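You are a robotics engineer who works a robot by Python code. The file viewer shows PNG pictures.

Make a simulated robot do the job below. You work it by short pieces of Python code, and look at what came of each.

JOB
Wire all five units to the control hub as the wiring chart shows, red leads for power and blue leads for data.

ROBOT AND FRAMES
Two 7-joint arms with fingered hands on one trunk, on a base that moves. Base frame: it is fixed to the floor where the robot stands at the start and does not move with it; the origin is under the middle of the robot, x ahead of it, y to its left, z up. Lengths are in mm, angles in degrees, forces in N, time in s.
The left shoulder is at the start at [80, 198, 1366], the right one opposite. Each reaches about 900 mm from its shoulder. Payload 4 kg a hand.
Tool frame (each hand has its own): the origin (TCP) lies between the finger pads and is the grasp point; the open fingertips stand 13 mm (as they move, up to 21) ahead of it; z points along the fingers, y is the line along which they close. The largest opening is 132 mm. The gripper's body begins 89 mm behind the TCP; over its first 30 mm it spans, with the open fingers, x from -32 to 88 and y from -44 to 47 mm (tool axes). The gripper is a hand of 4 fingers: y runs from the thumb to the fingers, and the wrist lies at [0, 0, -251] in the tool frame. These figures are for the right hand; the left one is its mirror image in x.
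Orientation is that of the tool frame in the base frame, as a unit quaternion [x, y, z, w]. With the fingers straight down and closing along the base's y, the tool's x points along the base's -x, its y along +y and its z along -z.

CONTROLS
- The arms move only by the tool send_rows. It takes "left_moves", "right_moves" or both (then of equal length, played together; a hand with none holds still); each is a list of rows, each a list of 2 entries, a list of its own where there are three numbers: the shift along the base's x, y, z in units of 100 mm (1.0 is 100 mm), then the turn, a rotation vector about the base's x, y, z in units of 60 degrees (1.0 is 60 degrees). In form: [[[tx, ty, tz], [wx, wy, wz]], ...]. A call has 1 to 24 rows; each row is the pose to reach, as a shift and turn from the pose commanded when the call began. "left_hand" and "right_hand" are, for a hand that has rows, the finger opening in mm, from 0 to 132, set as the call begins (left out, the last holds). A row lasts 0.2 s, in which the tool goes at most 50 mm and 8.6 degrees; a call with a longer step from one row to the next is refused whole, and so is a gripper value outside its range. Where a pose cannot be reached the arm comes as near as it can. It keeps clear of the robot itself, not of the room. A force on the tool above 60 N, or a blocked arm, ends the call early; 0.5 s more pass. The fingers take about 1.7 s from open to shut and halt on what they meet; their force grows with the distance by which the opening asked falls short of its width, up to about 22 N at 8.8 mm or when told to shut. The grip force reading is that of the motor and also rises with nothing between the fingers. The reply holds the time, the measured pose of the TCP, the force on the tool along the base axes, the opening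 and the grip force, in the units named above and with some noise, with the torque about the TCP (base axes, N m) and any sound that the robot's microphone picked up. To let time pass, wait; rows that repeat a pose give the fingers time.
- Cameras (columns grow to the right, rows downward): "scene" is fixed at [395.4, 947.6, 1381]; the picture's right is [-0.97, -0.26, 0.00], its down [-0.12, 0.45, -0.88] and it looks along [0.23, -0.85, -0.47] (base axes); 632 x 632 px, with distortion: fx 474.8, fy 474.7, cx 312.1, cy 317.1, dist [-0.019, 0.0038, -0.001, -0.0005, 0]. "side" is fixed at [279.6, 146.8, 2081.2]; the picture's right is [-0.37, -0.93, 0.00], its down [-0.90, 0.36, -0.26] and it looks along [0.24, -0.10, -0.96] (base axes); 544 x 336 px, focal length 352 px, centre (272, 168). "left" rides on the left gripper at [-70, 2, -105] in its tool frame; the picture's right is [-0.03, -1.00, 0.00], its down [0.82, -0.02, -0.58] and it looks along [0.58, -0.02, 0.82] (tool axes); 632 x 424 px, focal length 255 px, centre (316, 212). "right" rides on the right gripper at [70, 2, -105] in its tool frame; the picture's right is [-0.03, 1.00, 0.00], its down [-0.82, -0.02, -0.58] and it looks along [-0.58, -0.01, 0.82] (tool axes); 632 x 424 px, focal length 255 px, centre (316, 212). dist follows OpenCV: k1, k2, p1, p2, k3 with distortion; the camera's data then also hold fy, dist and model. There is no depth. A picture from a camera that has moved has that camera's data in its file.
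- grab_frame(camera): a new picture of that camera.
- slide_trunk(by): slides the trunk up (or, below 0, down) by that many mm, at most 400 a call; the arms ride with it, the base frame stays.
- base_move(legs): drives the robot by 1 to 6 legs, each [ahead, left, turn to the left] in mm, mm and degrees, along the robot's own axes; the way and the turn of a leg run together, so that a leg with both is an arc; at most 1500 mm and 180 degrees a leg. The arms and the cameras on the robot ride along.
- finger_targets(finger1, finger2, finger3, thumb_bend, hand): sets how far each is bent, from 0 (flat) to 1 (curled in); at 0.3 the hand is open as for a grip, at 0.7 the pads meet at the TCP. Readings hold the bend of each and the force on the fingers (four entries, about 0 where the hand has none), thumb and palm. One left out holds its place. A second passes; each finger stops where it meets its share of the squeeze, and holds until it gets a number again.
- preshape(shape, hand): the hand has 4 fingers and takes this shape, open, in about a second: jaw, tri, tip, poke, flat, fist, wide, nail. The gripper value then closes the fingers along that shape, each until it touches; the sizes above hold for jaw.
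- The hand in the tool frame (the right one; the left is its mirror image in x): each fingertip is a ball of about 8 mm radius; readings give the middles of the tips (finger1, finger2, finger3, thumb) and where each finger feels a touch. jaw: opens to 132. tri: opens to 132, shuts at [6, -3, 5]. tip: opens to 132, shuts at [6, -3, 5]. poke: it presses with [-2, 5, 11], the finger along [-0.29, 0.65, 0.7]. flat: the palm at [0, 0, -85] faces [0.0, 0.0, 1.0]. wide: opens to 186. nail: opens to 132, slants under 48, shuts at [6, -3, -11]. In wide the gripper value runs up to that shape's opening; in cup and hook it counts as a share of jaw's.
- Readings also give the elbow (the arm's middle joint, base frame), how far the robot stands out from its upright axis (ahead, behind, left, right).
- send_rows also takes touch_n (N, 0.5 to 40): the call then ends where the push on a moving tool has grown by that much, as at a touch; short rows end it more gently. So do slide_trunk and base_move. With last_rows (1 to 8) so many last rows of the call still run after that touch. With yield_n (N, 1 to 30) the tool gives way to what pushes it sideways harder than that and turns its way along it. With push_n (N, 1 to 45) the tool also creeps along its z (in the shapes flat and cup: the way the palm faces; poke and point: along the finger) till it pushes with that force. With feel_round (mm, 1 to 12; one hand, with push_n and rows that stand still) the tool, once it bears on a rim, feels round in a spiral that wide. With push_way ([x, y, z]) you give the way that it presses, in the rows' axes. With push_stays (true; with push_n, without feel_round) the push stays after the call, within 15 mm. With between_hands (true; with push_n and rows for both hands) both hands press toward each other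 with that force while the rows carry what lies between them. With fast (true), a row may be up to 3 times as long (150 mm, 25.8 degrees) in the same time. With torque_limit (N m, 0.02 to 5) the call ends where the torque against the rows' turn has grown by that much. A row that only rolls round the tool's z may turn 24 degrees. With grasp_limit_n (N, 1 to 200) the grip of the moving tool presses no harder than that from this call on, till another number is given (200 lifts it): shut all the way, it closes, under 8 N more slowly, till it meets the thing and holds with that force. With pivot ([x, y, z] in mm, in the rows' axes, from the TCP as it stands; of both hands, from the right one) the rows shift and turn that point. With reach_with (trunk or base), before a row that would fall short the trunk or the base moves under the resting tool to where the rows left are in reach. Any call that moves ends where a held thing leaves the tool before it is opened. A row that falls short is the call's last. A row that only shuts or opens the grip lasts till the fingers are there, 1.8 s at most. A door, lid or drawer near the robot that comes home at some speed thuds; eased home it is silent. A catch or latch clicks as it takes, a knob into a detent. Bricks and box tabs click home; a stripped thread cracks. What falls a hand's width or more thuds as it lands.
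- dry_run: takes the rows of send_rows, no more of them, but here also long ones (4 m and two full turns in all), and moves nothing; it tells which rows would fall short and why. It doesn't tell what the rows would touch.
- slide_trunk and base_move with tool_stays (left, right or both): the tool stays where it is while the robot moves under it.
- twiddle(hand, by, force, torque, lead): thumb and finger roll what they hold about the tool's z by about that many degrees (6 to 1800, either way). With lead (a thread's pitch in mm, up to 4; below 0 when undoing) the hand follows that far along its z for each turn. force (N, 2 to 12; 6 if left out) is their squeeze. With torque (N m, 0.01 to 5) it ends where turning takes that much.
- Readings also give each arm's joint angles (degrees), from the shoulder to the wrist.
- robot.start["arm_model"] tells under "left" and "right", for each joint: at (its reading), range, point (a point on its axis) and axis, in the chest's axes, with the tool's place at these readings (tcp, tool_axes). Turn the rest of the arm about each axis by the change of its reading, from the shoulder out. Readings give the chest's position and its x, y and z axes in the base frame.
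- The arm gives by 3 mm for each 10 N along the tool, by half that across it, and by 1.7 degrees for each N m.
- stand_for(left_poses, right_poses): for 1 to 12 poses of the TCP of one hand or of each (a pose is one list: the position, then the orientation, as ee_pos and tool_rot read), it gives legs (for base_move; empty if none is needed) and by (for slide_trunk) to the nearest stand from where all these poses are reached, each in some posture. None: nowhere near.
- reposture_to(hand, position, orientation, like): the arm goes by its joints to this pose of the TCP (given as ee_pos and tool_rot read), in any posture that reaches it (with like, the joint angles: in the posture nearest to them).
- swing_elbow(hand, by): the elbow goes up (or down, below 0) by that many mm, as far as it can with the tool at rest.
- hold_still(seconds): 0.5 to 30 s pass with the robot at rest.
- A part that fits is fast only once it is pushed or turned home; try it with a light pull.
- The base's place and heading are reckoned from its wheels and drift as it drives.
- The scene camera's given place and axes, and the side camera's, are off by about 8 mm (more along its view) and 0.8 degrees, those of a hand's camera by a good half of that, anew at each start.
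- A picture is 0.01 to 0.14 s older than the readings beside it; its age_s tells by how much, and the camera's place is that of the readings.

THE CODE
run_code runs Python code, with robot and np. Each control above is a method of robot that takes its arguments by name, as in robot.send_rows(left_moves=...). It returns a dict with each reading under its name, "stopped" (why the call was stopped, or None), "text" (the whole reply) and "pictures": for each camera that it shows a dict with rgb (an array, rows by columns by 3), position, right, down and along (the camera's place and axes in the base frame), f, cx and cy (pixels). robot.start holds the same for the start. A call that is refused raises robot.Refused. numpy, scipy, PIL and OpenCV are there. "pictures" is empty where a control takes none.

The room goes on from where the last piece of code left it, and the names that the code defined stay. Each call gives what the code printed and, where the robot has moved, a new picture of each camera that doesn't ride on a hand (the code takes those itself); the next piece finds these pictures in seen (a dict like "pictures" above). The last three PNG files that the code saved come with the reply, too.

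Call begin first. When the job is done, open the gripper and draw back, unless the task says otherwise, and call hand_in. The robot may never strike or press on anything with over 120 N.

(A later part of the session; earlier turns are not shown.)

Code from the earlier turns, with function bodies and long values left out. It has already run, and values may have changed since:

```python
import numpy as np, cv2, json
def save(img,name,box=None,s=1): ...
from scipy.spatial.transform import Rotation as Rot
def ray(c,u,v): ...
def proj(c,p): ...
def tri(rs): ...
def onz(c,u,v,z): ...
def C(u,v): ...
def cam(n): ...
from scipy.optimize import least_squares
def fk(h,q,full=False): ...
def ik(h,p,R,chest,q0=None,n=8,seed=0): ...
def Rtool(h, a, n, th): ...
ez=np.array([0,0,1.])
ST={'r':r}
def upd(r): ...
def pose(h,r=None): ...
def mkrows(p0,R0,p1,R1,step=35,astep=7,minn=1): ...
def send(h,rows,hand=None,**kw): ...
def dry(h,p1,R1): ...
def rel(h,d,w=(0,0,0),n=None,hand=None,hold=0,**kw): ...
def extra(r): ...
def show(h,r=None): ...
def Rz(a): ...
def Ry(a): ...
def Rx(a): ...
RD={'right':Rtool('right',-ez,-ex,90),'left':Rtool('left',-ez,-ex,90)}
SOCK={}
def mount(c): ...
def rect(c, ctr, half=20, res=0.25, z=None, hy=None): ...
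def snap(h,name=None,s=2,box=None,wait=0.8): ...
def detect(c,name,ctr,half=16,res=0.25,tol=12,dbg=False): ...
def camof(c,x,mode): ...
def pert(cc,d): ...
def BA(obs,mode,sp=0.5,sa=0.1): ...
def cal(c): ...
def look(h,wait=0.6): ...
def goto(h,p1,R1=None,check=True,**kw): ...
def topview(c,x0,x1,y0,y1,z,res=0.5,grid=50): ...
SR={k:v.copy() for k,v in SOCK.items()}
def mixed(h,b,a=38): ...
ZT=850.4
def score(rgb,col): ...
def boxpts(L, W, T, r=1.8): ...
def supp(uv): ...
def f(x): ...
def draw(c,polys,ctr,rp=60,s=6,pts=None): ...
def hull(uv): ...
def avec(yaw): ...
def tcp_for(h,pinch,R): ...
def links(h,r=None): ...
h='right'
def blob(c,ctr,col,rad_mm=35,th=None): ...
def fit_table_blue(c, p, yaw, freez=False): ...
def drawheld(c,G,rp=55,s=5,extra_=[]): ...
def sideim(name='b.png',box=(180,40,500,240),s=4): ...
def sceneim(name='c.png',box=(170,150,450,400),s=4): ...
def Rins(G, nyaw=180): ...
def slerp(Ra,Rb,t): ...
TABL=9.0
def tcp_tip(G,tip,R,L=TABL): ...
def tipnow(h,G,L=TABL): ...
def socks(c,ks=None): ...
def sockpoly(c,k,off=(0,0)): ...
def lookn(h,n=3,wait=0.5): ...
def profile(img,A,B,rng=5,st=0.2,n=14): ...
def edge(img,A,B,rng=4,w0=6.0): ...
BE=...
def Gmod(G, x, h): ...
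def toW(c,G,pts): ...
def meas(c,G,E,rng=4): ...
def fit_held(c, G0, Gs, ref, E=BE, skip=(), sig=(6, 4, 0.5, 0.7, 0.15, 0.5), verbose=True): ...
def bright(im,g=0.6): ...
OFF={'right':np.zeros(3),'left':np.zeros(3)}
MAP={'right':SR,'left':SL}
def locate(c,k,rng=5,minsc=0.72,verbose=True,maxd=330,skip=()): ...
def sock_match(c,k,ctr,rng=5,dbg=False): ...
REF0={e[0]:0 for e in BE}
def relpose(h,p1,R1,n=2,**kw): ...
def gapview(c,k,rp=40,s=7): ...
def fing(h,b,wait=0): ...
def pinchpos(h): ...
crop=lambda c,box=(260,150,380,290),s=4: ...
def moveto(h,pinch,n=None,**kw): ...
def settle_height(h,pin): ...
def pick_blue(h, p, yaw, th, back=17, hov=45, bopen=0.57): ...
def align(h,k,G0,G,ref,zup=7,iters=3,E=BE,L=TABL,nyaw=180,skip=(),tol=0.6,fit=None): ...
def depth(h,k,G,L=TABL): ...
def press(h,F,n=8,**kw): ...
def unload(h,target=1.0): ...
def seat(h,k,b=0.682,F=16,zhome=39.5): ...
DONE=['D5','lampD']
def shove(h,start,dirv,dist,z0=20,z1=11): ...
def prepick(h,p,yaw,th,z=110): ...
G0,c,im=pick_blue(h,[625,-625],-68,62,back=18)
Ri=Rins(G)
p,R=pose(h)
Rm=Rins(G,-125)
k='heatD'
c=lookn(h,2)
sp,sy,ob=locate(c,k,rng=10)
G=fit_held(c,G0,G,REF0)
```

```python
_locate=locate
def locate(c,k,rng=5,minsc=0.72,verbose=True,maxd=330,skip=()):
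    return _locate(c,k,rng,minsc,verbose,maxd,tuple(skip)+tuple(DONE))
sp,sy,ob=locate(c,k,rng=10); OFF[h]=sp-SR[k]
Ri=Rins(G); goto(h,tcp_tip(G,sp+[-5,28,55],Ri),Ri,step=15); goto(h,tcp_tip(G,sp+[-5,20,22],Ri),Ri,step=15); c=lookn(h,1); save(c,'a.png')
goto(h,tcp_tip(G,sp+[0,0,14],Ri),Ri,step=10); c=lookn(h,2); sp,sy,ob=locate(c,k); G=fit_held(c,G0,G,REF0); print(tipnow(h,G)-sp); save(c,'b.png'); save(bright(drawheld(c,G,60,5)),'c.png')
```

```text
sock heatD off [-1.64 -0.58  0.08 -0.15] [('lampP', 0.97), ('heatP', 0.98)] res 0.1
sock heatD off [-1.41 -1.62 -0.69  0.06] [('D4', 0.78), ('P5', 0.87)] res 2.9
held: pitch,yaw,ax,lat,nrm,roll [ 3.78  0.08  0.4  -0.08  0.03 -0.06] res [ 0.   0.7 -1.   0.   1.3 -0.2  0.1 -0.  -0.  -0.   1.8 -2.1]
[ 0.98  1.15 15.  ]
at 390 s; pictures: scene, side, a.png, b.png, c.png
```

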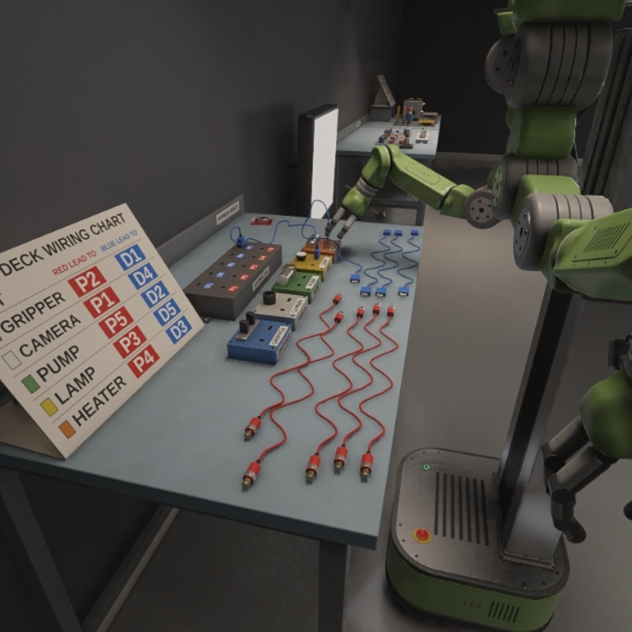

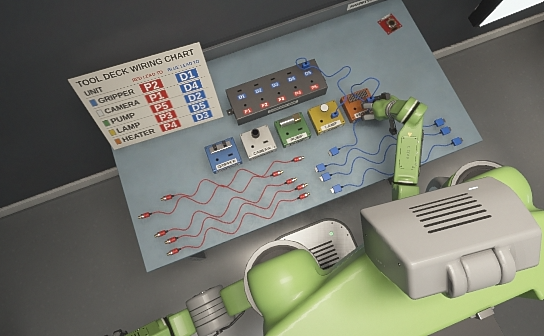

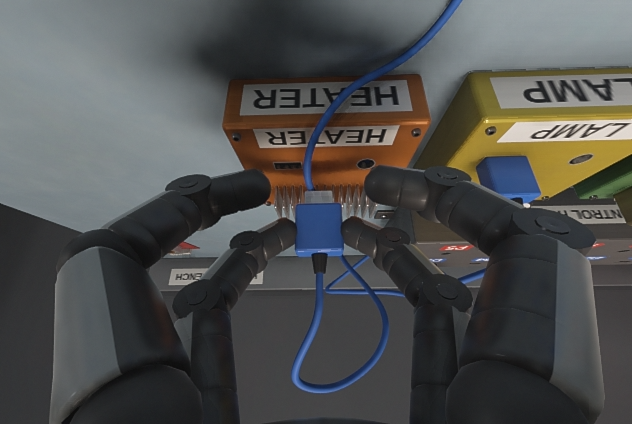

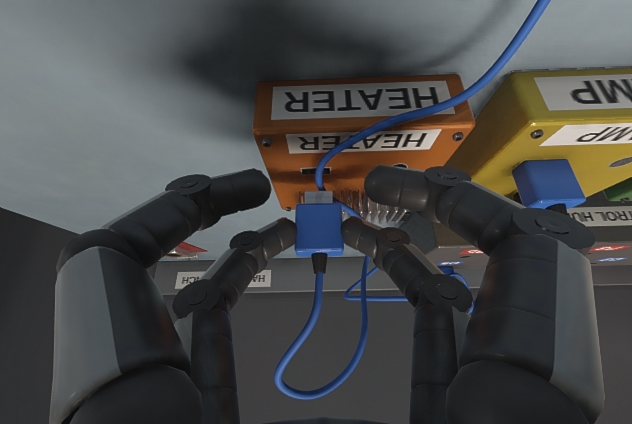

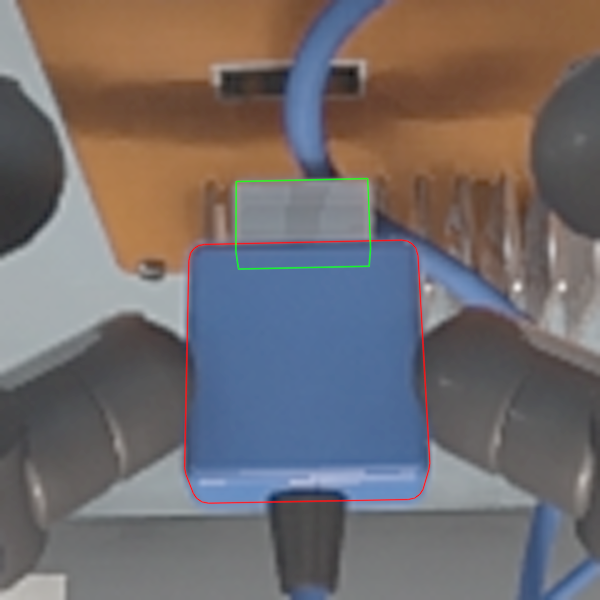

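```python
sp=SR[k]+OFF[h]
def tipto(h,G,tip,n=None,L=TABL,**kw):
    d=np.array(tip)-tipnow(h,G,L); return rel(h,d,n=n or int(max(2,np.ceil(np.linalg.norm(d)/8))),**kw)
tipto(h,G,sp+[0,0,28]); tipto(h,G,sp+[0,-32,28]); tipto(h,G,sp+[0,-32,3],touch_n=2.5); c=lookn(h,1); ims=[crop(c,(220,90,440,300),2.5)]
tipto(h,G,sp+[0,30,3],touch_n=3); c=lookn(h,1); ims.append(crop(c,(220,90,440,300),2.5))
tipto(h,G,sp+[0,0,4],touch_n=3); c=lookn(h,2); ims.append(crop(c,(220,90,440,300),2.5))
sp,sy,ob=locate(c,k); G=fit_held(c,G0,G,REF0); print(tipnow(h,G)-sp); save(np.hstack(ims),'a.png')
```

```text
sock heatD off [-1.57 -1.   -1.07 -0.14] [('P5', 0.85)] res 0.3
held: pitch,yaw,ax,lat,nrm,roll [ 5.69 -0.27  0.28 -0.16  0.07 -0.06] res [ 0.   1.  -0.1 -0.   0.2 -0.2 -0.   0.3 -0.1 -0.   0.8 -1.1]
[-1.02 -0.36  4.57]
at 400 s; pictures: scene, side, a.png
```

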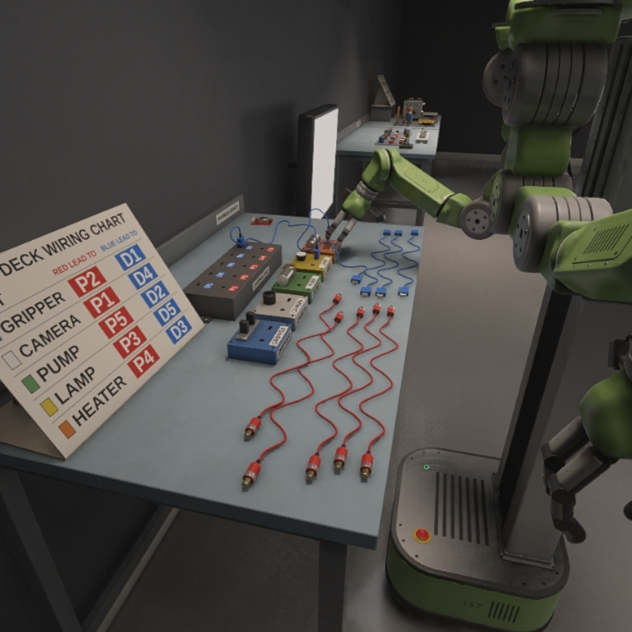

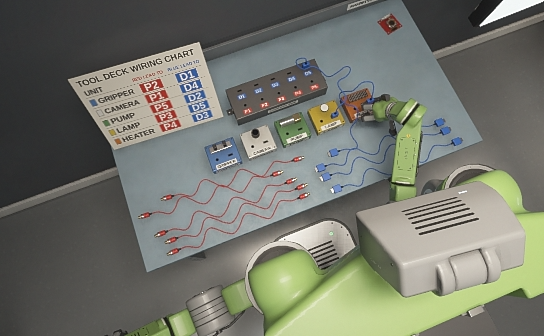

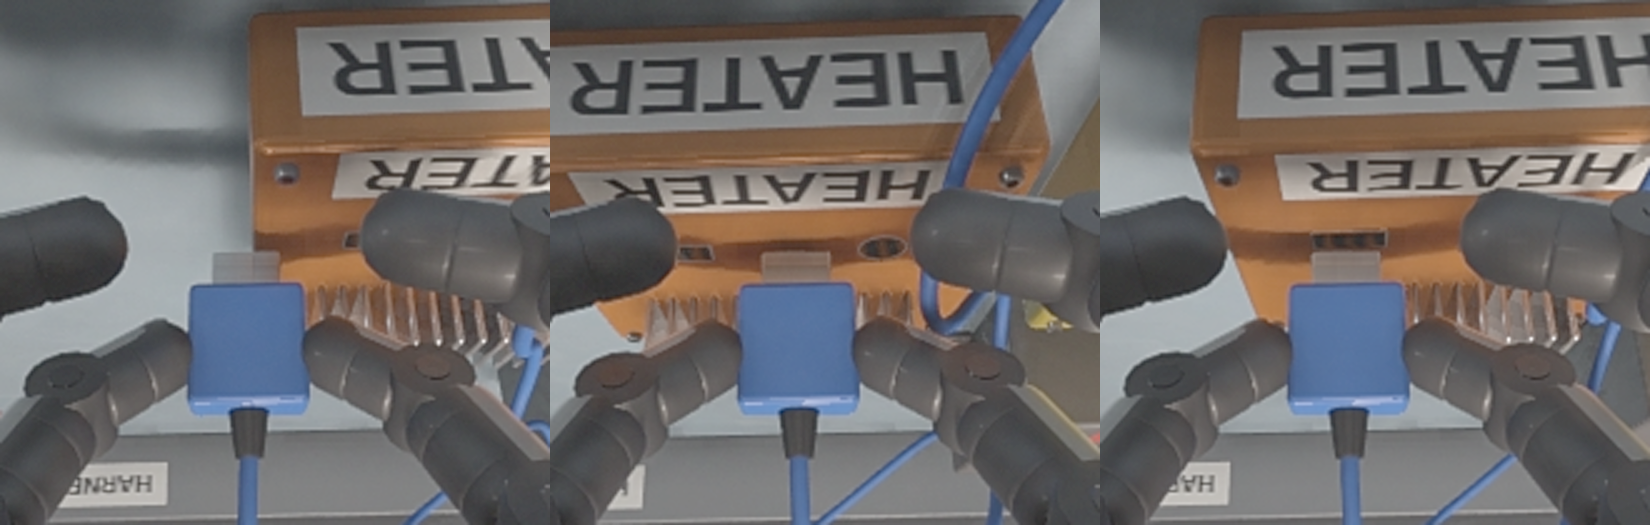

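```python
def locate(c,k,rng=5,minsc=0.75,verbose=True,maxd=330,skip=()):
    h=c['h']; M=MAP[h]; ob=[]
    for kk in M:
        if kk in skip or kk in DONE or np.linalg.norm(M[kk]-M[k])>maxd: continue
        o_,d_=ray(c,*proj(c,M[kk]+OFF[h]))
        if -d_[2]<0.12: continue
        m=sock_match(c,kk,M[kk]+OFF[h],rng)
        if m and m[1]>(0.5 if kk==k else minsc): ob.append((kk,)+m)
    def f(x): return np.concatenate([(proj(c,M[k]+Rz(x[3])@(M[kk]-M[k])+x[:3])-uv)/((0.15 if kk==k else 0.2+0.002*np.linalg.norm(M[kk]-M[k]))*(1 if s_>0.85 else 2)) for kk,uv,s_ in ob]+[(x[:3]-OFF[h])/(1.0 if rng<=5 else 3),[x[3]/0.4]])
    o=least_squares(f,np.r_[OFF[h],0],loss='soft_l1'); o=least_squares(f,o.x,loss='cauchy',f_scale=2)
    if verbose: print('sock',k,'off',o.x,[(kk,round(s_,2)) for kk,_,s_ in ob],'res',np.abs(o.fun[:-4]).max().round(1) if ob else None)
    return M[k]+o.x[:3],o.x[3],ob
G,c,sp=align(h,k,G0,G,REF0,zup=6); im1=bright(drawheld(c,G,50,5,[sockpoly(c,k,(sp-SOCK[k])[:2])]))
press(h,5,n=12); e,c,sp=depth(h,k,G); im2=bright(drawheld(c,G,50,5))
save(np.hstack([im1,im2]),'a.png')
```

```text
held: pitch,yaw,ax,lat,nrm,roll [ 5.6  -0.28  0.29 -0.16  0.07 -0.05] res [ 0.   1.  -0.1 -0.   0.2 -0.2 -0.   0.3 -0.  -0.   0.8 -1.1]
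  err [-0.76 -0.47  4.62] angle 1.38 n ['heatD', 'P5']
held: pitch,yaw,ax,lat,nrm,roll [ 5.22  0.52  0.46 -0.03  0.02 -0.09] res [-0.   0.1 -0.8  0.   0.2 -0.   0.5 -0.3 -0.  -0.   1.8 -2. ]
  err [ 0.55 -0.99  5.89] angle 0.96 n ['heatD', 'P5']
held: pitch,yaw,ax,lat,nrm,roll [ 5.42  0.47  0.42 -0.05  0.03 -0.09] res [-0.   0.2 -1.   0.   0.2 -0.1  0.4 -0.1 -0.1 -0.   2.  -2.2]
  err [-1.34  0.56  7.18] angle 0.89 n ['heatD', 'P5']
held: pitch,yaw,ax,lat,nrm,roll [ 5.25  0.42  0.43 -0.04  0.03 -0.04] res [-0.   0.2 -0.7 -0.1  0.1 -0.1  0.4 -0.3 -0.   0.   1.1 -1.2]
  err [ 0.61 -0.45  5.33] angle 0.99 n ['heatD', 'P5']
  press 5 None []
  tip-sock [ 2.26 -0.01 -4.05] F [-0.22, 0.53, 4.65] ff [0.0, 8.4, 7.8, 0.0, 0.1, 0.1] n 0
at 407 s; pictures: scene, side, a.png
```

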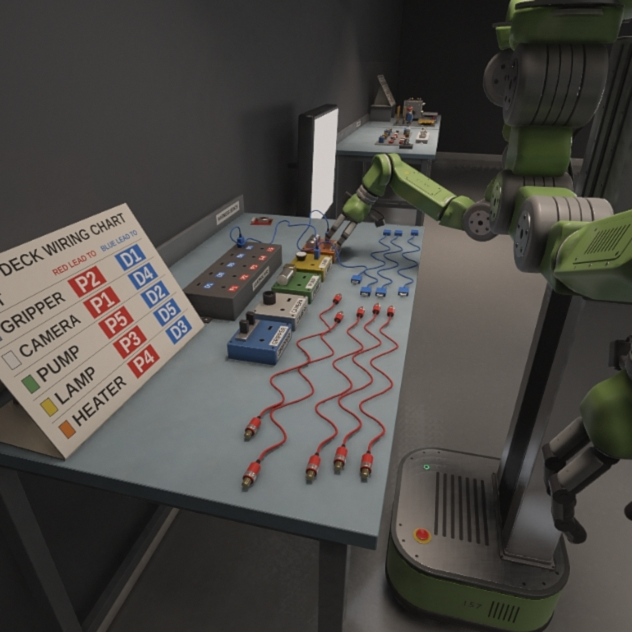

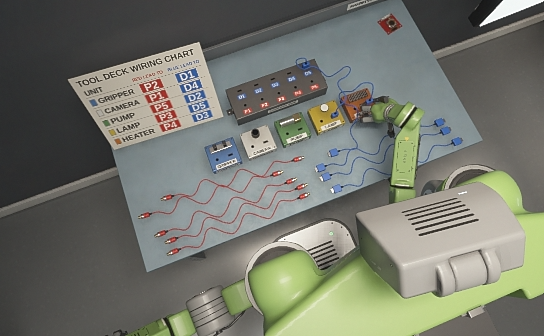

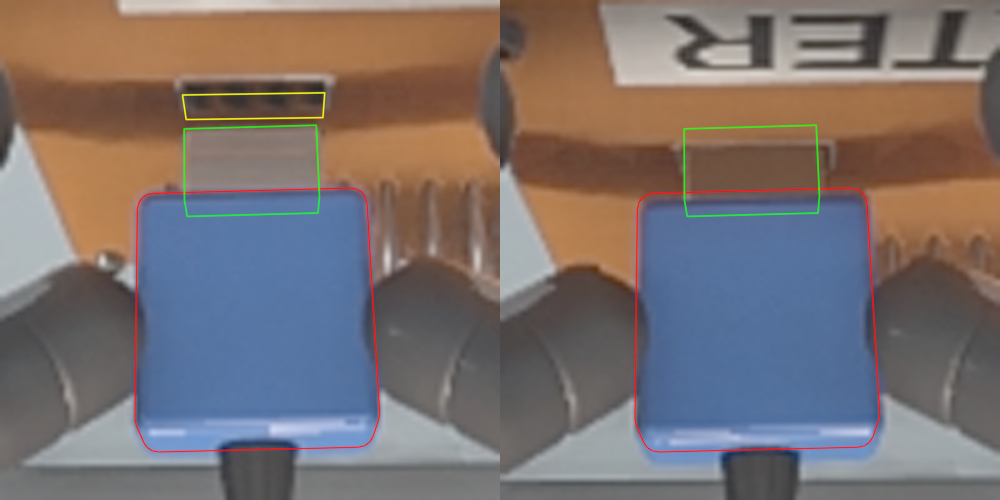

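```python
def finish(h,k,G,L=TABL,bopen=0.58,ztop=47,b=0.682,F=16,F1=8.5):
    press(h,F1,n=7); e,c,sp=depth(h,k,G,L); ims=[crop(c,s=3)]
    if e[2]>-3.5: print('NOT IN'); save(ims[0],'a.png'); return False
    unload(h); fing(h,bopen,0.5); c=lookn(h,1); sp,sy,ob=locate(c,k,skip=(k,),verbose=False)
    moveto(h,sp+[0,0,ztop]); c=lookn(h,2); sp,sy,ob=locate(c,k,skip=(k,),verbose=False); e=pinchpos(h)-sp; print('  over top',e)
    if np.linalg.norm(e[:2])>1.3: rel(h,-e*[0.8,0.8,0]); c=lookn(h,1)
    ims.append(crop(c,s=3))
    ok,c=seat(h,k,b,F); ims.append(crop(c,s=3))
    unload(h); rel(h,[0,0,3]); fing(h,0.61); c=lookn(h,2); ims.append(crop(c,s=3)); save(np.hstack(ims),'a.png')
    if ok: DONE.append(k)
    print('seated',ok); return ok
finish(h,k,G); save(look(h,0),'b.png')
```

```text
press 8.5 None []
  tip-sock [ 0.29 -1.76 -5.2 ] F [-1.45, 0.51, 7.68] ff [0.0, 9.0, 8.5, 0.0, 0.1, 0.1] n 0
  over top [-0.48 -1.34 47.5 ]
  tips [[-18.5, 12.1, 4.8], [-18.4, -11.2, 6.0]] [0.0, 0.0]
  press 5 None []
  press 16 None ['heard: snap']
  pinch-sock [ 0.25 -0.08 38.4 ] F [0.35, -0.14, 16.69] [0.1, 11.9, 4.9, 0.1, 0.0, 0.0] ['heard: snap']
STOPPED stopped in row 2 (right hand): the held thing left the tool; the commanded pose is now the measured one
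seated True
at 428 s; pictures: scene, side, a.png, b.png
```

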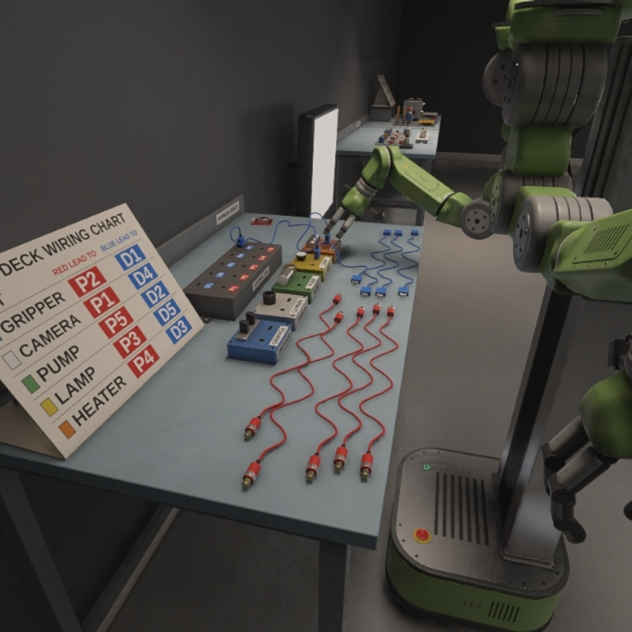

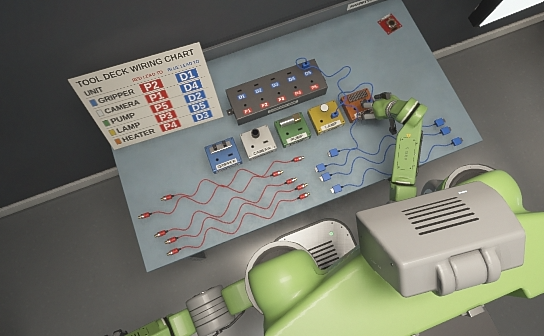

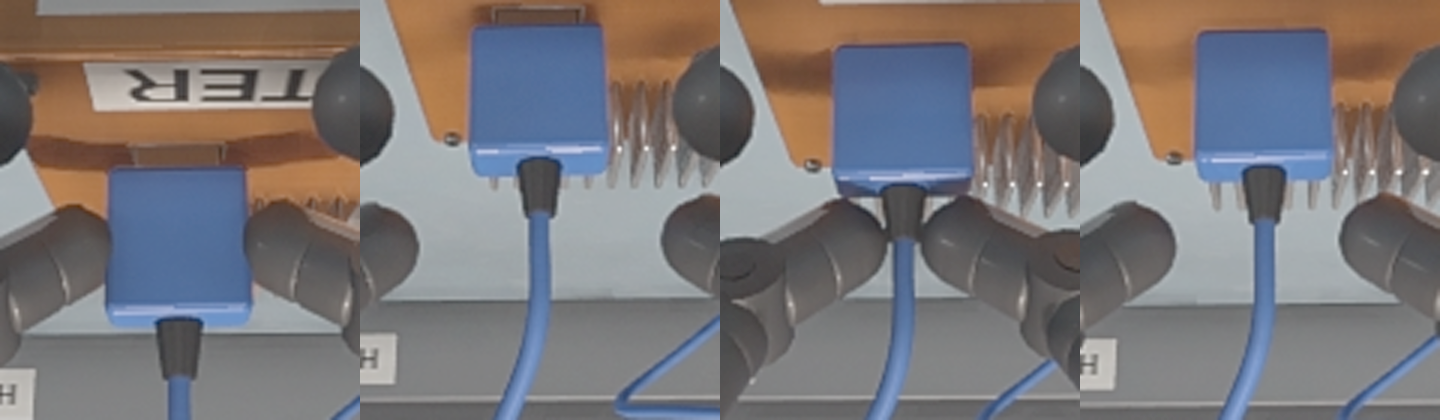

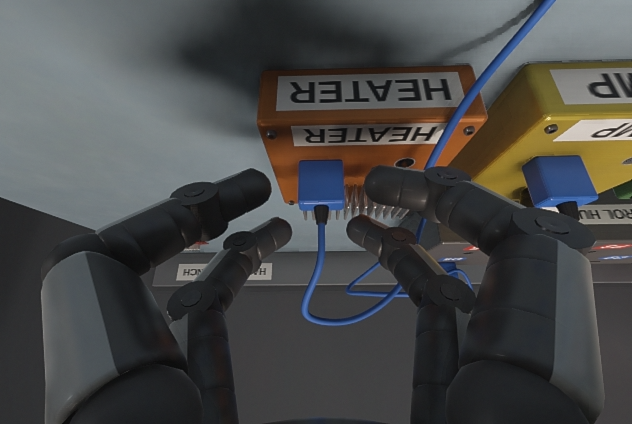

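```python
def retreat(h,back=(-35,0,20),up=70):
    moveto(h,pinchpos(h)+back); moveto(h,pinchpos(h)+[0,0,up])
retreat(h)
goto(h,[600,-250,1010],RD[h]); c=look(h); save(topview(c,480,760,-420,-100,858,0.4),'a.png')
for by in (-150,-230,-300):
  for bx in (100,170):
    s_=ik('right',tcp_for(h,[565,-205,860],Rtool(h,avec(100),ez,68)),Rtool(h,avec(100),ez,68),np.array([bx,by,1366]),q0=np.array([20,0,50,30,120,-130,30.]),n=2); print(bx,by,s_[0],s_[1])
show(h)
```

```text
100 -150 (np.float64(0.0), 27, array([  11.,    5.,   38.,   29.,  107., -127.,   20.])) (np.float64(70.6), 0, array([ 14.,  26., -12.,  72., 164., 164.,  90.]))
170 -150 (np.float64(0.0), 26, array([  13.,  -17.,   60.,   28.,  107., -129.,   19.])) (np.float64(55.1), 0, array([ 16.,  14., -12.,  86., 164., 164.,  91.]))
100 -230 (np.float64(0.0), 33, array([   1.,    3.,   36.,   35.,  104., -115.,   19.])) (np.float64(116.7), 0, array([  5.,  26., -12.,  78., 164., 164.,  99.]))
170 -230 (np.float64(0.0), 33, array([   1.,  -19.,   57.,   35.,  103., -114.,   18.])) (np.float64(105.4), 0, array([  6.,  15., -12.,  91., 164., 164., 100.]))
100 -300 (np.float64(0.0), 38, array([  -9.,    6.,   30.,   40.,  101., -104.,   19.])) (np.float64(157.0), 0, array([ -3.,  28., -12.,  81., 164., 164., 106.]))
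170 -300 (np.float64(0.0), 39, array([ -10.,  -16.,   50.,   41.,  100., -101.,   18.])) (np.float64(148.4), 0, array([ -3.,  18., -12.,  94., 164., 164., 109.]))
right [601.2, -251.6, 1010.4] F [-0.1, -0.3, 0.1] open 38.7 ff [0.1, 0.0, 0.0, 0.0, 0.0, 0.0] q [-0.5, -33.4, 92.2, 59.7, 105.0, 165.0, 15.6] elb [313.8, -254.1, 1145.0] []
at 433 s; pictures: scene, side, a.png
```

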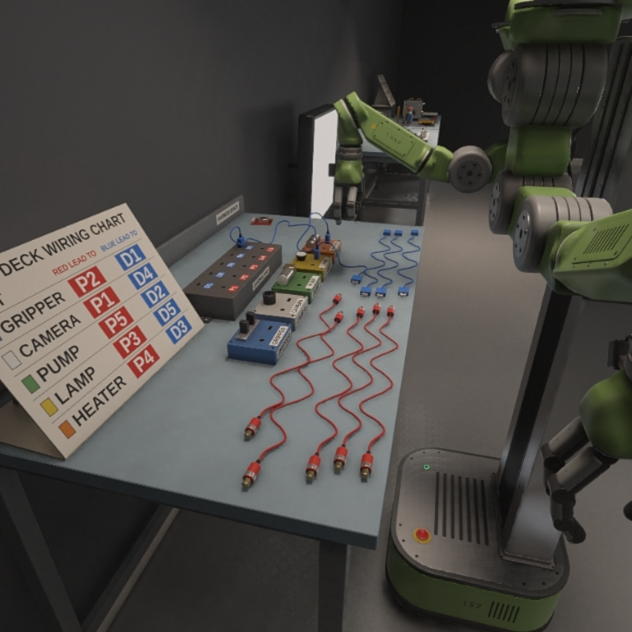

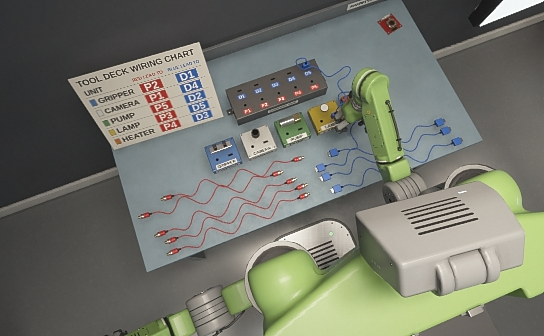

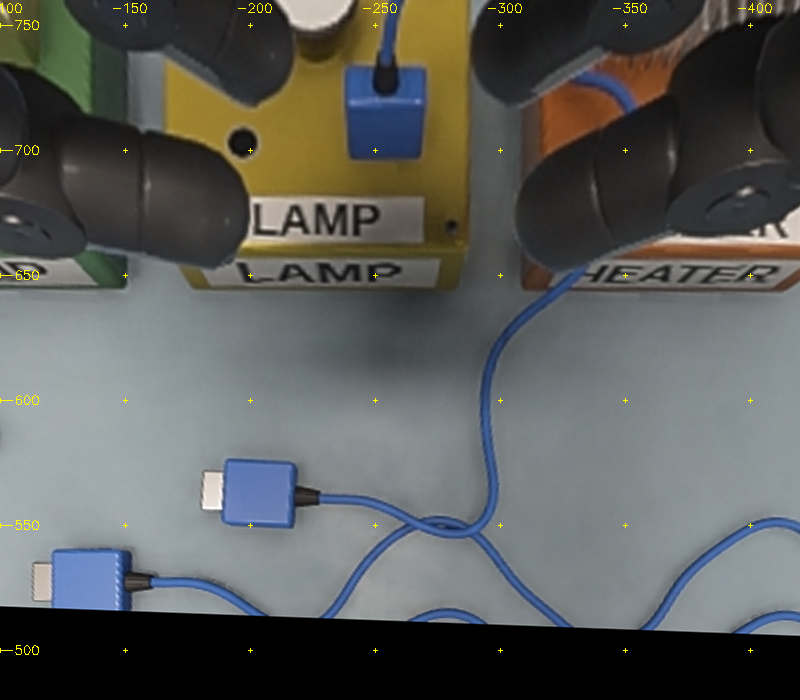

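```python
goto(h,[640,-250,1080],Ry(-35)@RD[h]); show(h)
r=upd(robot.base_move(legs=[[0,-140,0]],tool_stays='right')); print(r['robot x, y, heading'],r['stopped'],extra(r))
def repost(h,p,R,like):
    ch=np.array(ST['r']['chest position']); s_=ik(h,np.array(p,float),R,ch,q0=np.array(like,float),n=1)[0]; print('ik',s_)
    r=upd(robot.reposture_to(hand=h,position=[float(x) for x in p],orientation=[float(x) for x in Rot.from_matrix(R).as_quat()],like=[float(x) for x in s_[2]])); show(h); return r
Rn=Rtool(h,avec(88),ez,60)
repost(h,[600,-230,1100],Rn,[1,-19,57,60,103,-114,18]); print(links(h))
```

```text
right [639.0, -250.8, 1077.7] F [0.6, -0.5, 0.5] open 38.7 ff [0.0, 0.0, 0.0, 0.1, 0.0, 0.0] q [-1.1, -35.4, 66.7, 107.0, 132.5, 130.1, 43.3] elb [265.9, -256.3, 1080.3] []
[165.5, -193.5, 0.1] None []
ik (np.float64(0.0), 19, array([   9.,  -28.,   76.,   71.,  121., -142.,   78.]))
right [601.3, -229.7, 1099.4] F [0.3, 0.4, 0.2] open 39.0 ff [0.0, 0.0, 0.0, 0.1, 0.0, 0.1] q [9.1, -24.8, 65.0, 77.1, 119.6, -140.2, 75.1] elb [306.0, -404.5, 1117.8] []
[[ 174. -378. 1222.]
 [ 308. -401. 1117.]
 [ 410. -417. 1130.]
 [ 592. -447. 1225.]
 [ 594. -386. 1190.]]
at 444 s; pictures: scene, side
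```

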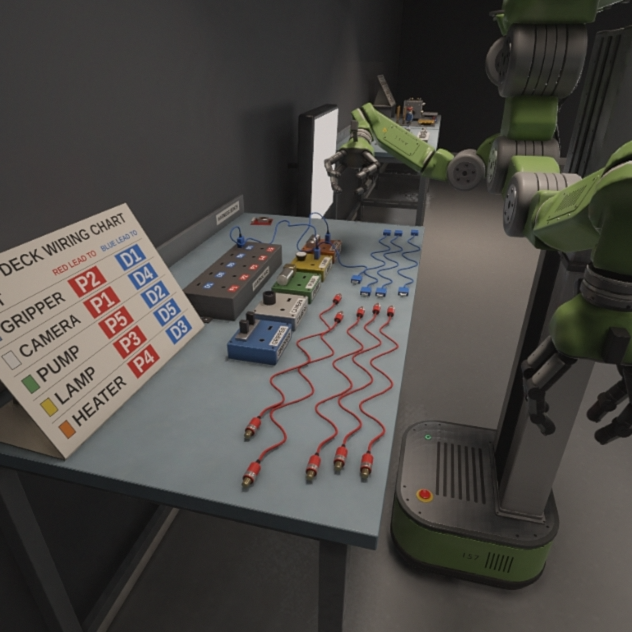

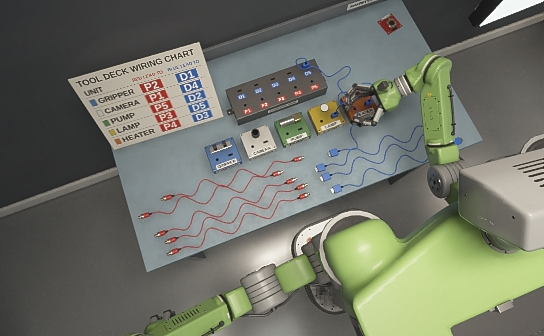

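```python
prepick(h,[563,-204],88,68,z=110)
G0,c,im=pick_blue(h,[563,-204],88,68,back=18); print(G0); G=G0; show(h); print(links(h))
save(im,'a.png')
```

```text
plug [ 562.87 -187.09  856.4 ] yaw 86.5 off -0.07 rms 0.25
plug [ 562.79 -187.    856.4 ] yaw 86.6 off 0.07 rms 0.27
pinch height 10.4 ff [0.0, 0.0] off xy [-0.87 -0.65]
grip [7.0, 7.2] [[-17.7, 17.9, 5.1], [-18.0, -18.7, 3.8]] [-0.18, -0.1, -0.01]
plug [ 561.83 -188.7   856.4 ] yaw 86.4 off 0.26 rms 0.48
(array([-15.76,   0.1 ,  22.37]), array([[ 0.38,  0.01,  0.93],
       [ 0.01, -1.  ,  0.  ],
       [ 0.93,  0.01, -0.38]]))
right [560.9, -203.5, 879.4] F [0.3, -0.9, 0.6] open 38.9 ff [0.1, 7.0, 7.2, 0.0, 0.0, 0.0] q [8.2, -20.4, 33.7, 66.7, 103.7, -111.4, 24.6] elb [258.5, -392.9, 1063.9] []
[[ 185. -381. 1217.]
 [ 258. -392. 1062.]
 [ 347. -405. 1009.]
 [ 549. -435.  973.]
 [ 552. -370.  947.]]
at 456 s; pictures: scene, side, a.png
```

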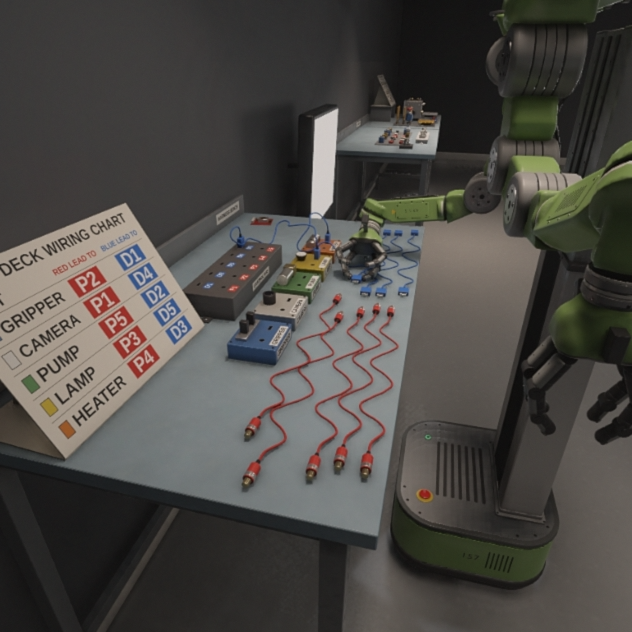

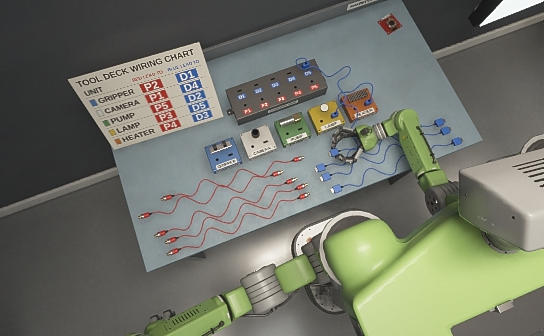

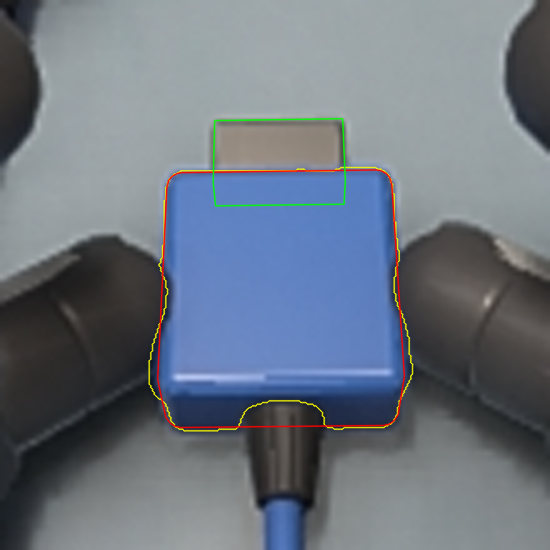

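```python
moveto(h,pinchpos(h)+[0,0,60]); Ri=Rins(G); p,R=pose(h)
Rm=slerp(R,Ri,0.5); goto(h,tcp_tip(G,[620,-220,1040],Rm),Rm,step=25)
goto(h,tcp_tip(G,[720,-230,1110],Ri),Ri,step=25); show(h)
r=upd(robot.base_move(legs=[[60,100,0]],tool_stays='right')); print(r['robot x, y, heading'],r['stopped'],extra(r)); show(h)
goto(h,tcp_tip(G,[810,-190,1090],Ri),Ri,step=25); c=lookn(h,1); save(c,'a.png'); sceneim(box=(170,120,420,340),s=3); G=fit_held(c,G0,G,REF0)
```

```text
right [697.0, -229.7, 1132.4] F [0.4, -0.3, 0.2] open 38.9 ff [0.0, 7.1, 7.2, 0.0, 0.0, 0.1] q [-24.6, 1.1, 57.7, 79.9, 64.4, -164.8, 2.5] elb [395.7, -326.2, 1160.4] []
[223.8, -94.4, -0.5] None []
right [696.7, -232.1, 1132.0] F [0.3, 0.5, -0.5] open 38.9 ff [0.0, 7.2, 7.1, 0.0, 0.0, 0.1] q [-12.3, -25.3, 76.5, 88.7, 69.5, -165.0, -6.5] elb [382.9, -276.3, 1157.2] []
held: pitch,yaw,ax,lat,nrm,roll [ 4.71  0.43 -0.06 -0.15  0.03  0.06] res [ 0.1  0.7 -0.5 -0.2  0.  -0.1  0.  -0.1  0.   0.1  1.3 -1.2]
at 469 s; pictures: scene, side, a.png, c.png
```

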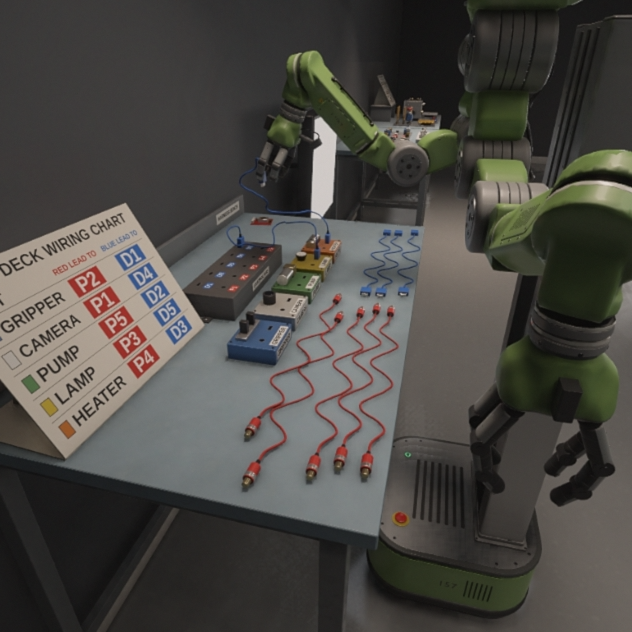

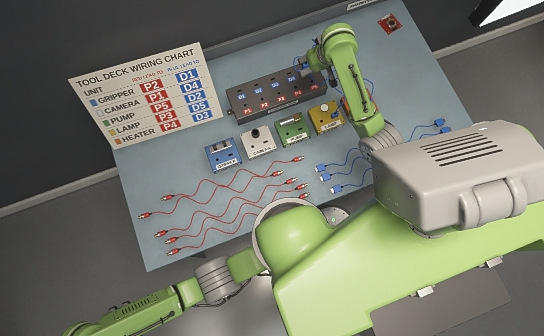

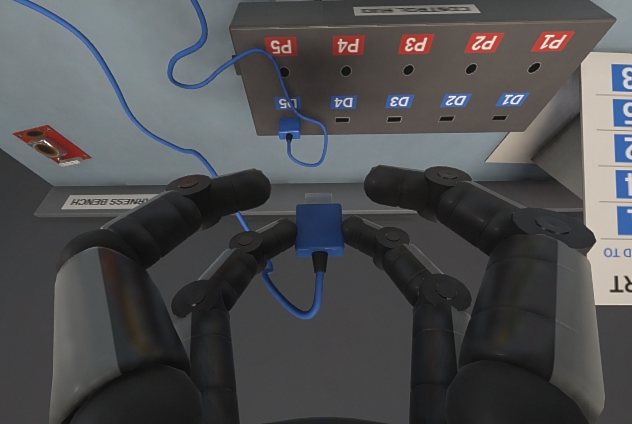

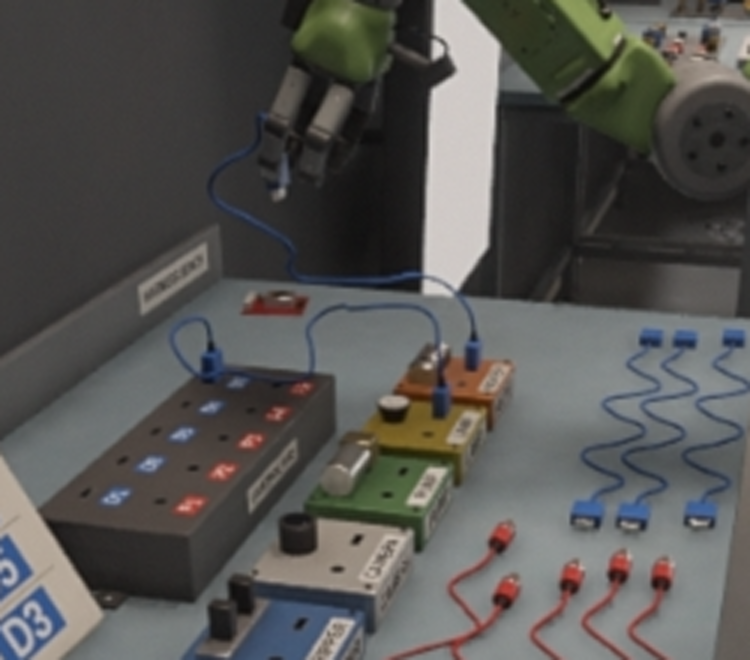

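```python
k='D3'
def hover(h,k,G0,G,nyaw=180,z1=70,z2=14,side=(0,0),L=TABL,fit=None,ref=None,E=None):
    fit=fit or fit_held; ref=ref or REF0; E=E or BE
    Ri=Rins(G,nyaw); goto(h,tcp_tip(G,MAP[h][k]+OFF[h]+[side[0],side[1],z1],Ri,L),Ri,step=20); c=lookn(h,2)
    sp,sy,ob=locate(c,k,rng=12)
    if len(ob)>=2: OFF[h]=sp-MAP[h][k]
    G=fit(c,G0,G,ref,E); Ri=Rins(G,nyaw+sy)
    goto(h,tcp_tip(G,sp+[0,0,z2],Ri,L),Ri,step=12); c=lookn(h,2); sp,sy,ob=locate(c,k); G=fit(c,G0,G,ref,E); print(tipnow(h,G,L)-sp,ST['r'][h+'_mean force'])
    return G,c,sp
G,c,sp=hover(h,k,G0,G); show(h); save(c,'a.png'); sceneim(box=(170,150,400,340),s=3)
```

```text
sock D3 off [-1.88 -1.1   0.26 -0.17] [('D1', 0.94), ('D2', 0.94), ('D3', 0.9), ('D4', 0.95)] res 0.4
held: pitch,yaw,ax,lat,nrm,roll [ 4.28  0.54  0.08 -0.15  0.04 -0.04] res [ 0.1  0.6 -0.4 -0.1  0.2 -0.   0.  -0.  -0.   0.   1.4 -1.4]
sock D3 off [-1.96 -0.11  0.03 -0.26] [('D1', 0.91), ('P2', 0.96), ('P3', 0.91), ('D3', 0.84), ('P4', 0.96)] res 0.3
held: pitch,yaw,ax,lat,nrm,roll [ 4.34  0.47 -0.01 -0.14  0.04  0.07] res [ 0.1  0.5 -0.2 -0.2  0.1 -0.2  0.1 -0.1  0.   0.   1.1 -0.8]
[-0.52 -0.08 13.96] [-0.24, 0.11, -0.19]
right [871.3, -94.1, 946.6] F [0.3, -0.4, -0.6] open 38.9 ff [0.1, 7.1, 7.1, 0.1, 0.1, 0.1] q [-23.8, 20.5, 19.5, 66.1, 19.7, -98.2, -37.2] elb [479.4, -216.6, 1122.6] []
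at 476 s; pictures: scene, side, a.png, c.png
```

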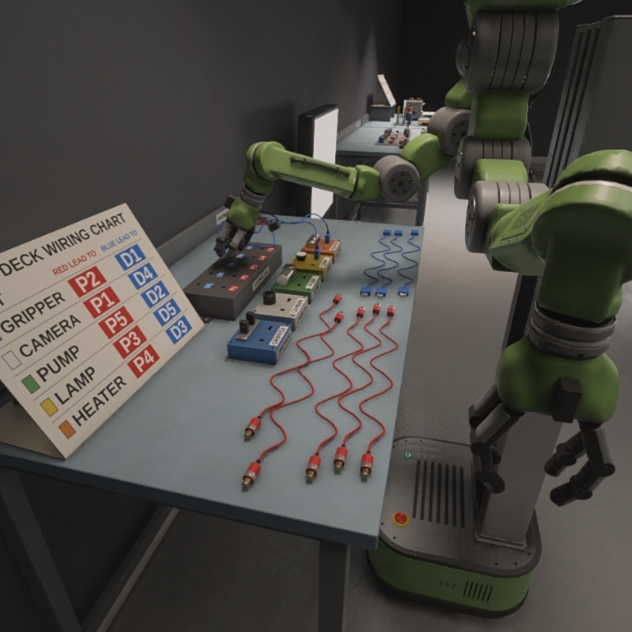

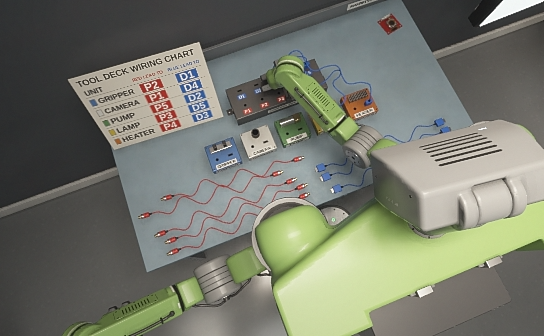

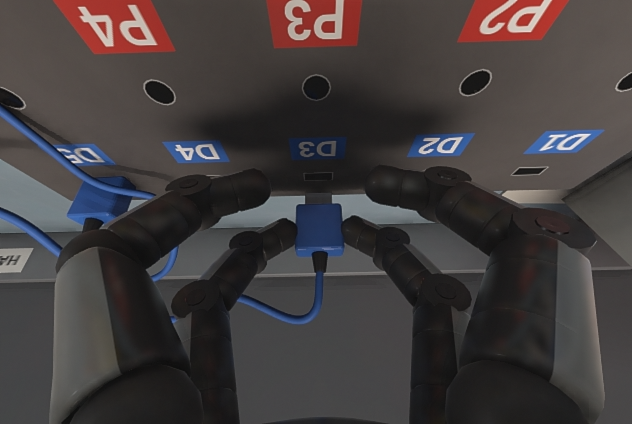

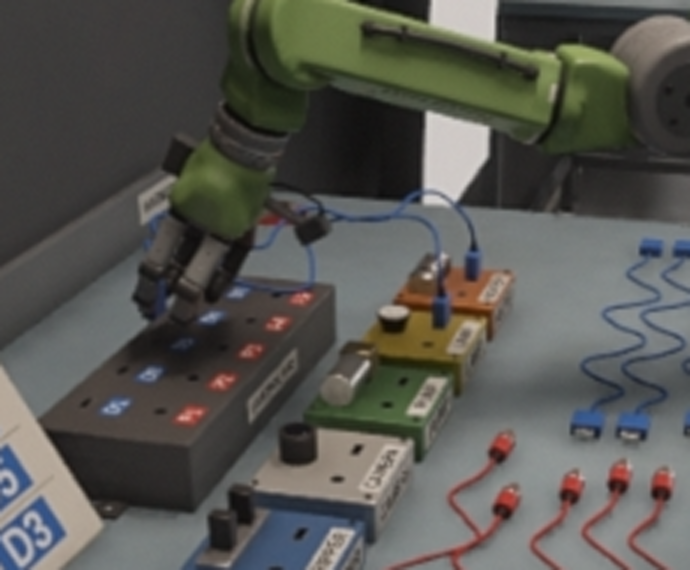

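```python
def insert(h,k,G0,G,nyaw=180):
    G,c,sp=align(h,k,G0,G,REF0,zup=6,iters=2,tol=0.8,nyaw=nyaw); im1=bright(drawheld(c,G,50,4))
    press(h,5,n=12); e,c,sp=depth(h,k,G); im2=bright(drawheld(c,G,50,4)); save(np.hstack([im1,im2]),'b.png')
    if e[2]>-2.6: print('not entered?'); return G,False
    return G,finish(h,k,G)
G,ok=insert(h,k,G0,G)
```

```text
held: pitch,yaw,ax,lat,nrm,roll [ 4.3   0.49  0.   -0.14  0.04  0.07] res [ 0.1  0.5 -0.2 -0.2  0.1 -0.2  0.1 -0.1  0.   0.   1.1 -0.8]
  err [-0.52 -0.11 13.94] angle 0.26 n ['D1', 'P2', 'P3', 'D3', 'P4']
held: pitch,yaw,ax,lat,nrm,roll [ 3.66  0.5   0.26 -0.14  0.04 -0.02] res [ 0.2  0.6 -0.4 -0.2  0.4 -0.1  0.1 -0.1  0.  -0.   1.4 -1.1]
  err [0.09 0.75 5.48] angle 0.46 n ['D1', 'P2', 'P3', 'D3', 'P4']
  press 5 None []
  tip-sock [ 0.69  0.56 -3.94] F [-0.67, -0.82, 4.78] ff [0.0, 8.0, 8.3, 0.0, 0.0, 0.1] n 4
  press 8.5 None []
  tip-sock [ 0.91  0.89 -6.14] F [-0.83, -0.74, 7.06] ff [0.0, 8.3, 9.2, 0.1, 0.0, 0.0] n 4
  over top [ 0.07  0.02 47.05]
  tips [[-18.1, 11.1, 4.9], [-18.1, -10.9, 6.6]] [0.1, 0.0]
  press 5 None []
  press 16 None ['heard: snap']
  pinch-sock [ 1.41  0.68 36.58] F [0.56, -0.35, 13.45] [0.0, 6.1, 7.9, 0.0, 0.0, 0.1] ['heard: snap']
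STOPPED stopped in row 2 (right hand): the held thing left the tool; the commanded pose is now the measured one
seated True
at 502 s; pictures: scene, side, b.png, a.png
```

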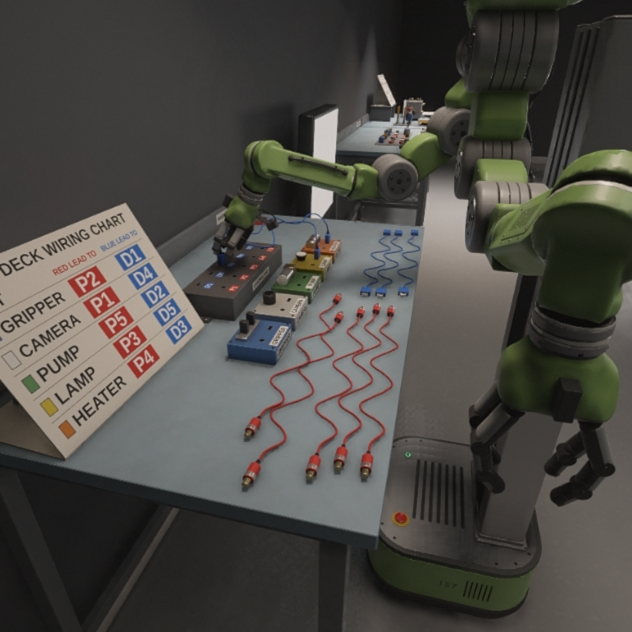

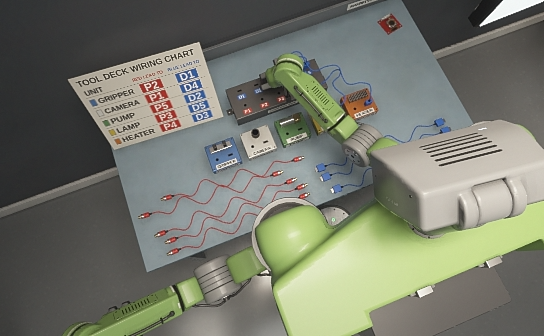

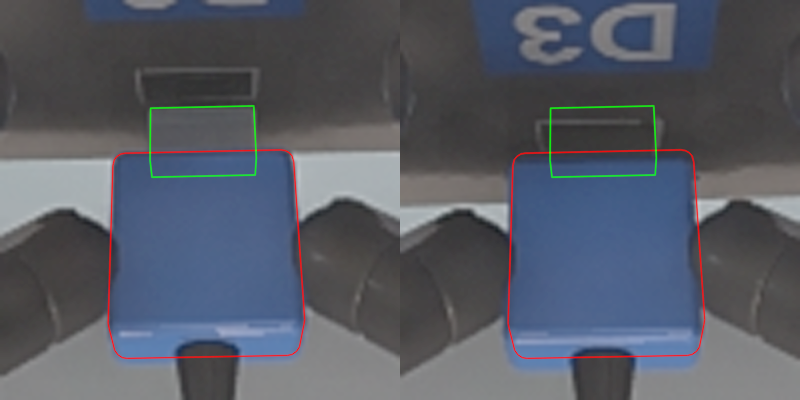

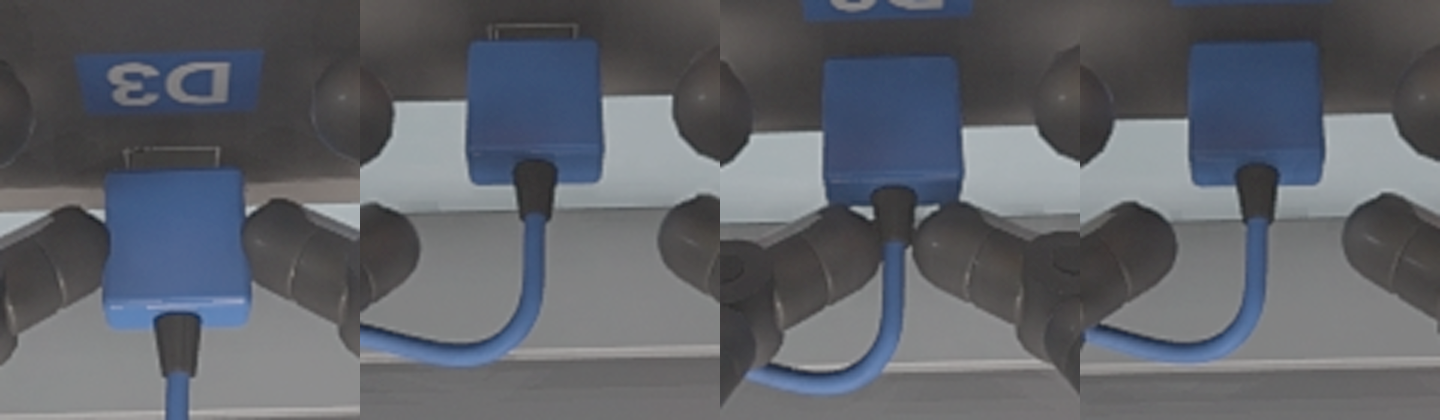

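```python
retreat(h,(-40,5,15),90); c=look(h); save(c,'a.png')
goto(h,[700,-80,1070],Ry(-15)@RD[h]); c=look(h); save(c,'b.png'); sceneim(box=(170,170,400,340),s=4); show(h)
```

```text
right [700.1, -79.9, 1069.7] F [-0.1, 0.3, -0.9] open 38.9 ff [0.0, 0.1, 0.0, 0.1, 0.0, 0.0] q [-33.0, -9.4, 64.0, 73.6, 56.3, -153.9, 2.7] elb [413.2, -222.2, 1151.6] []
at 508 s; pictures: scene, side, a.png, b.png, c.png
```

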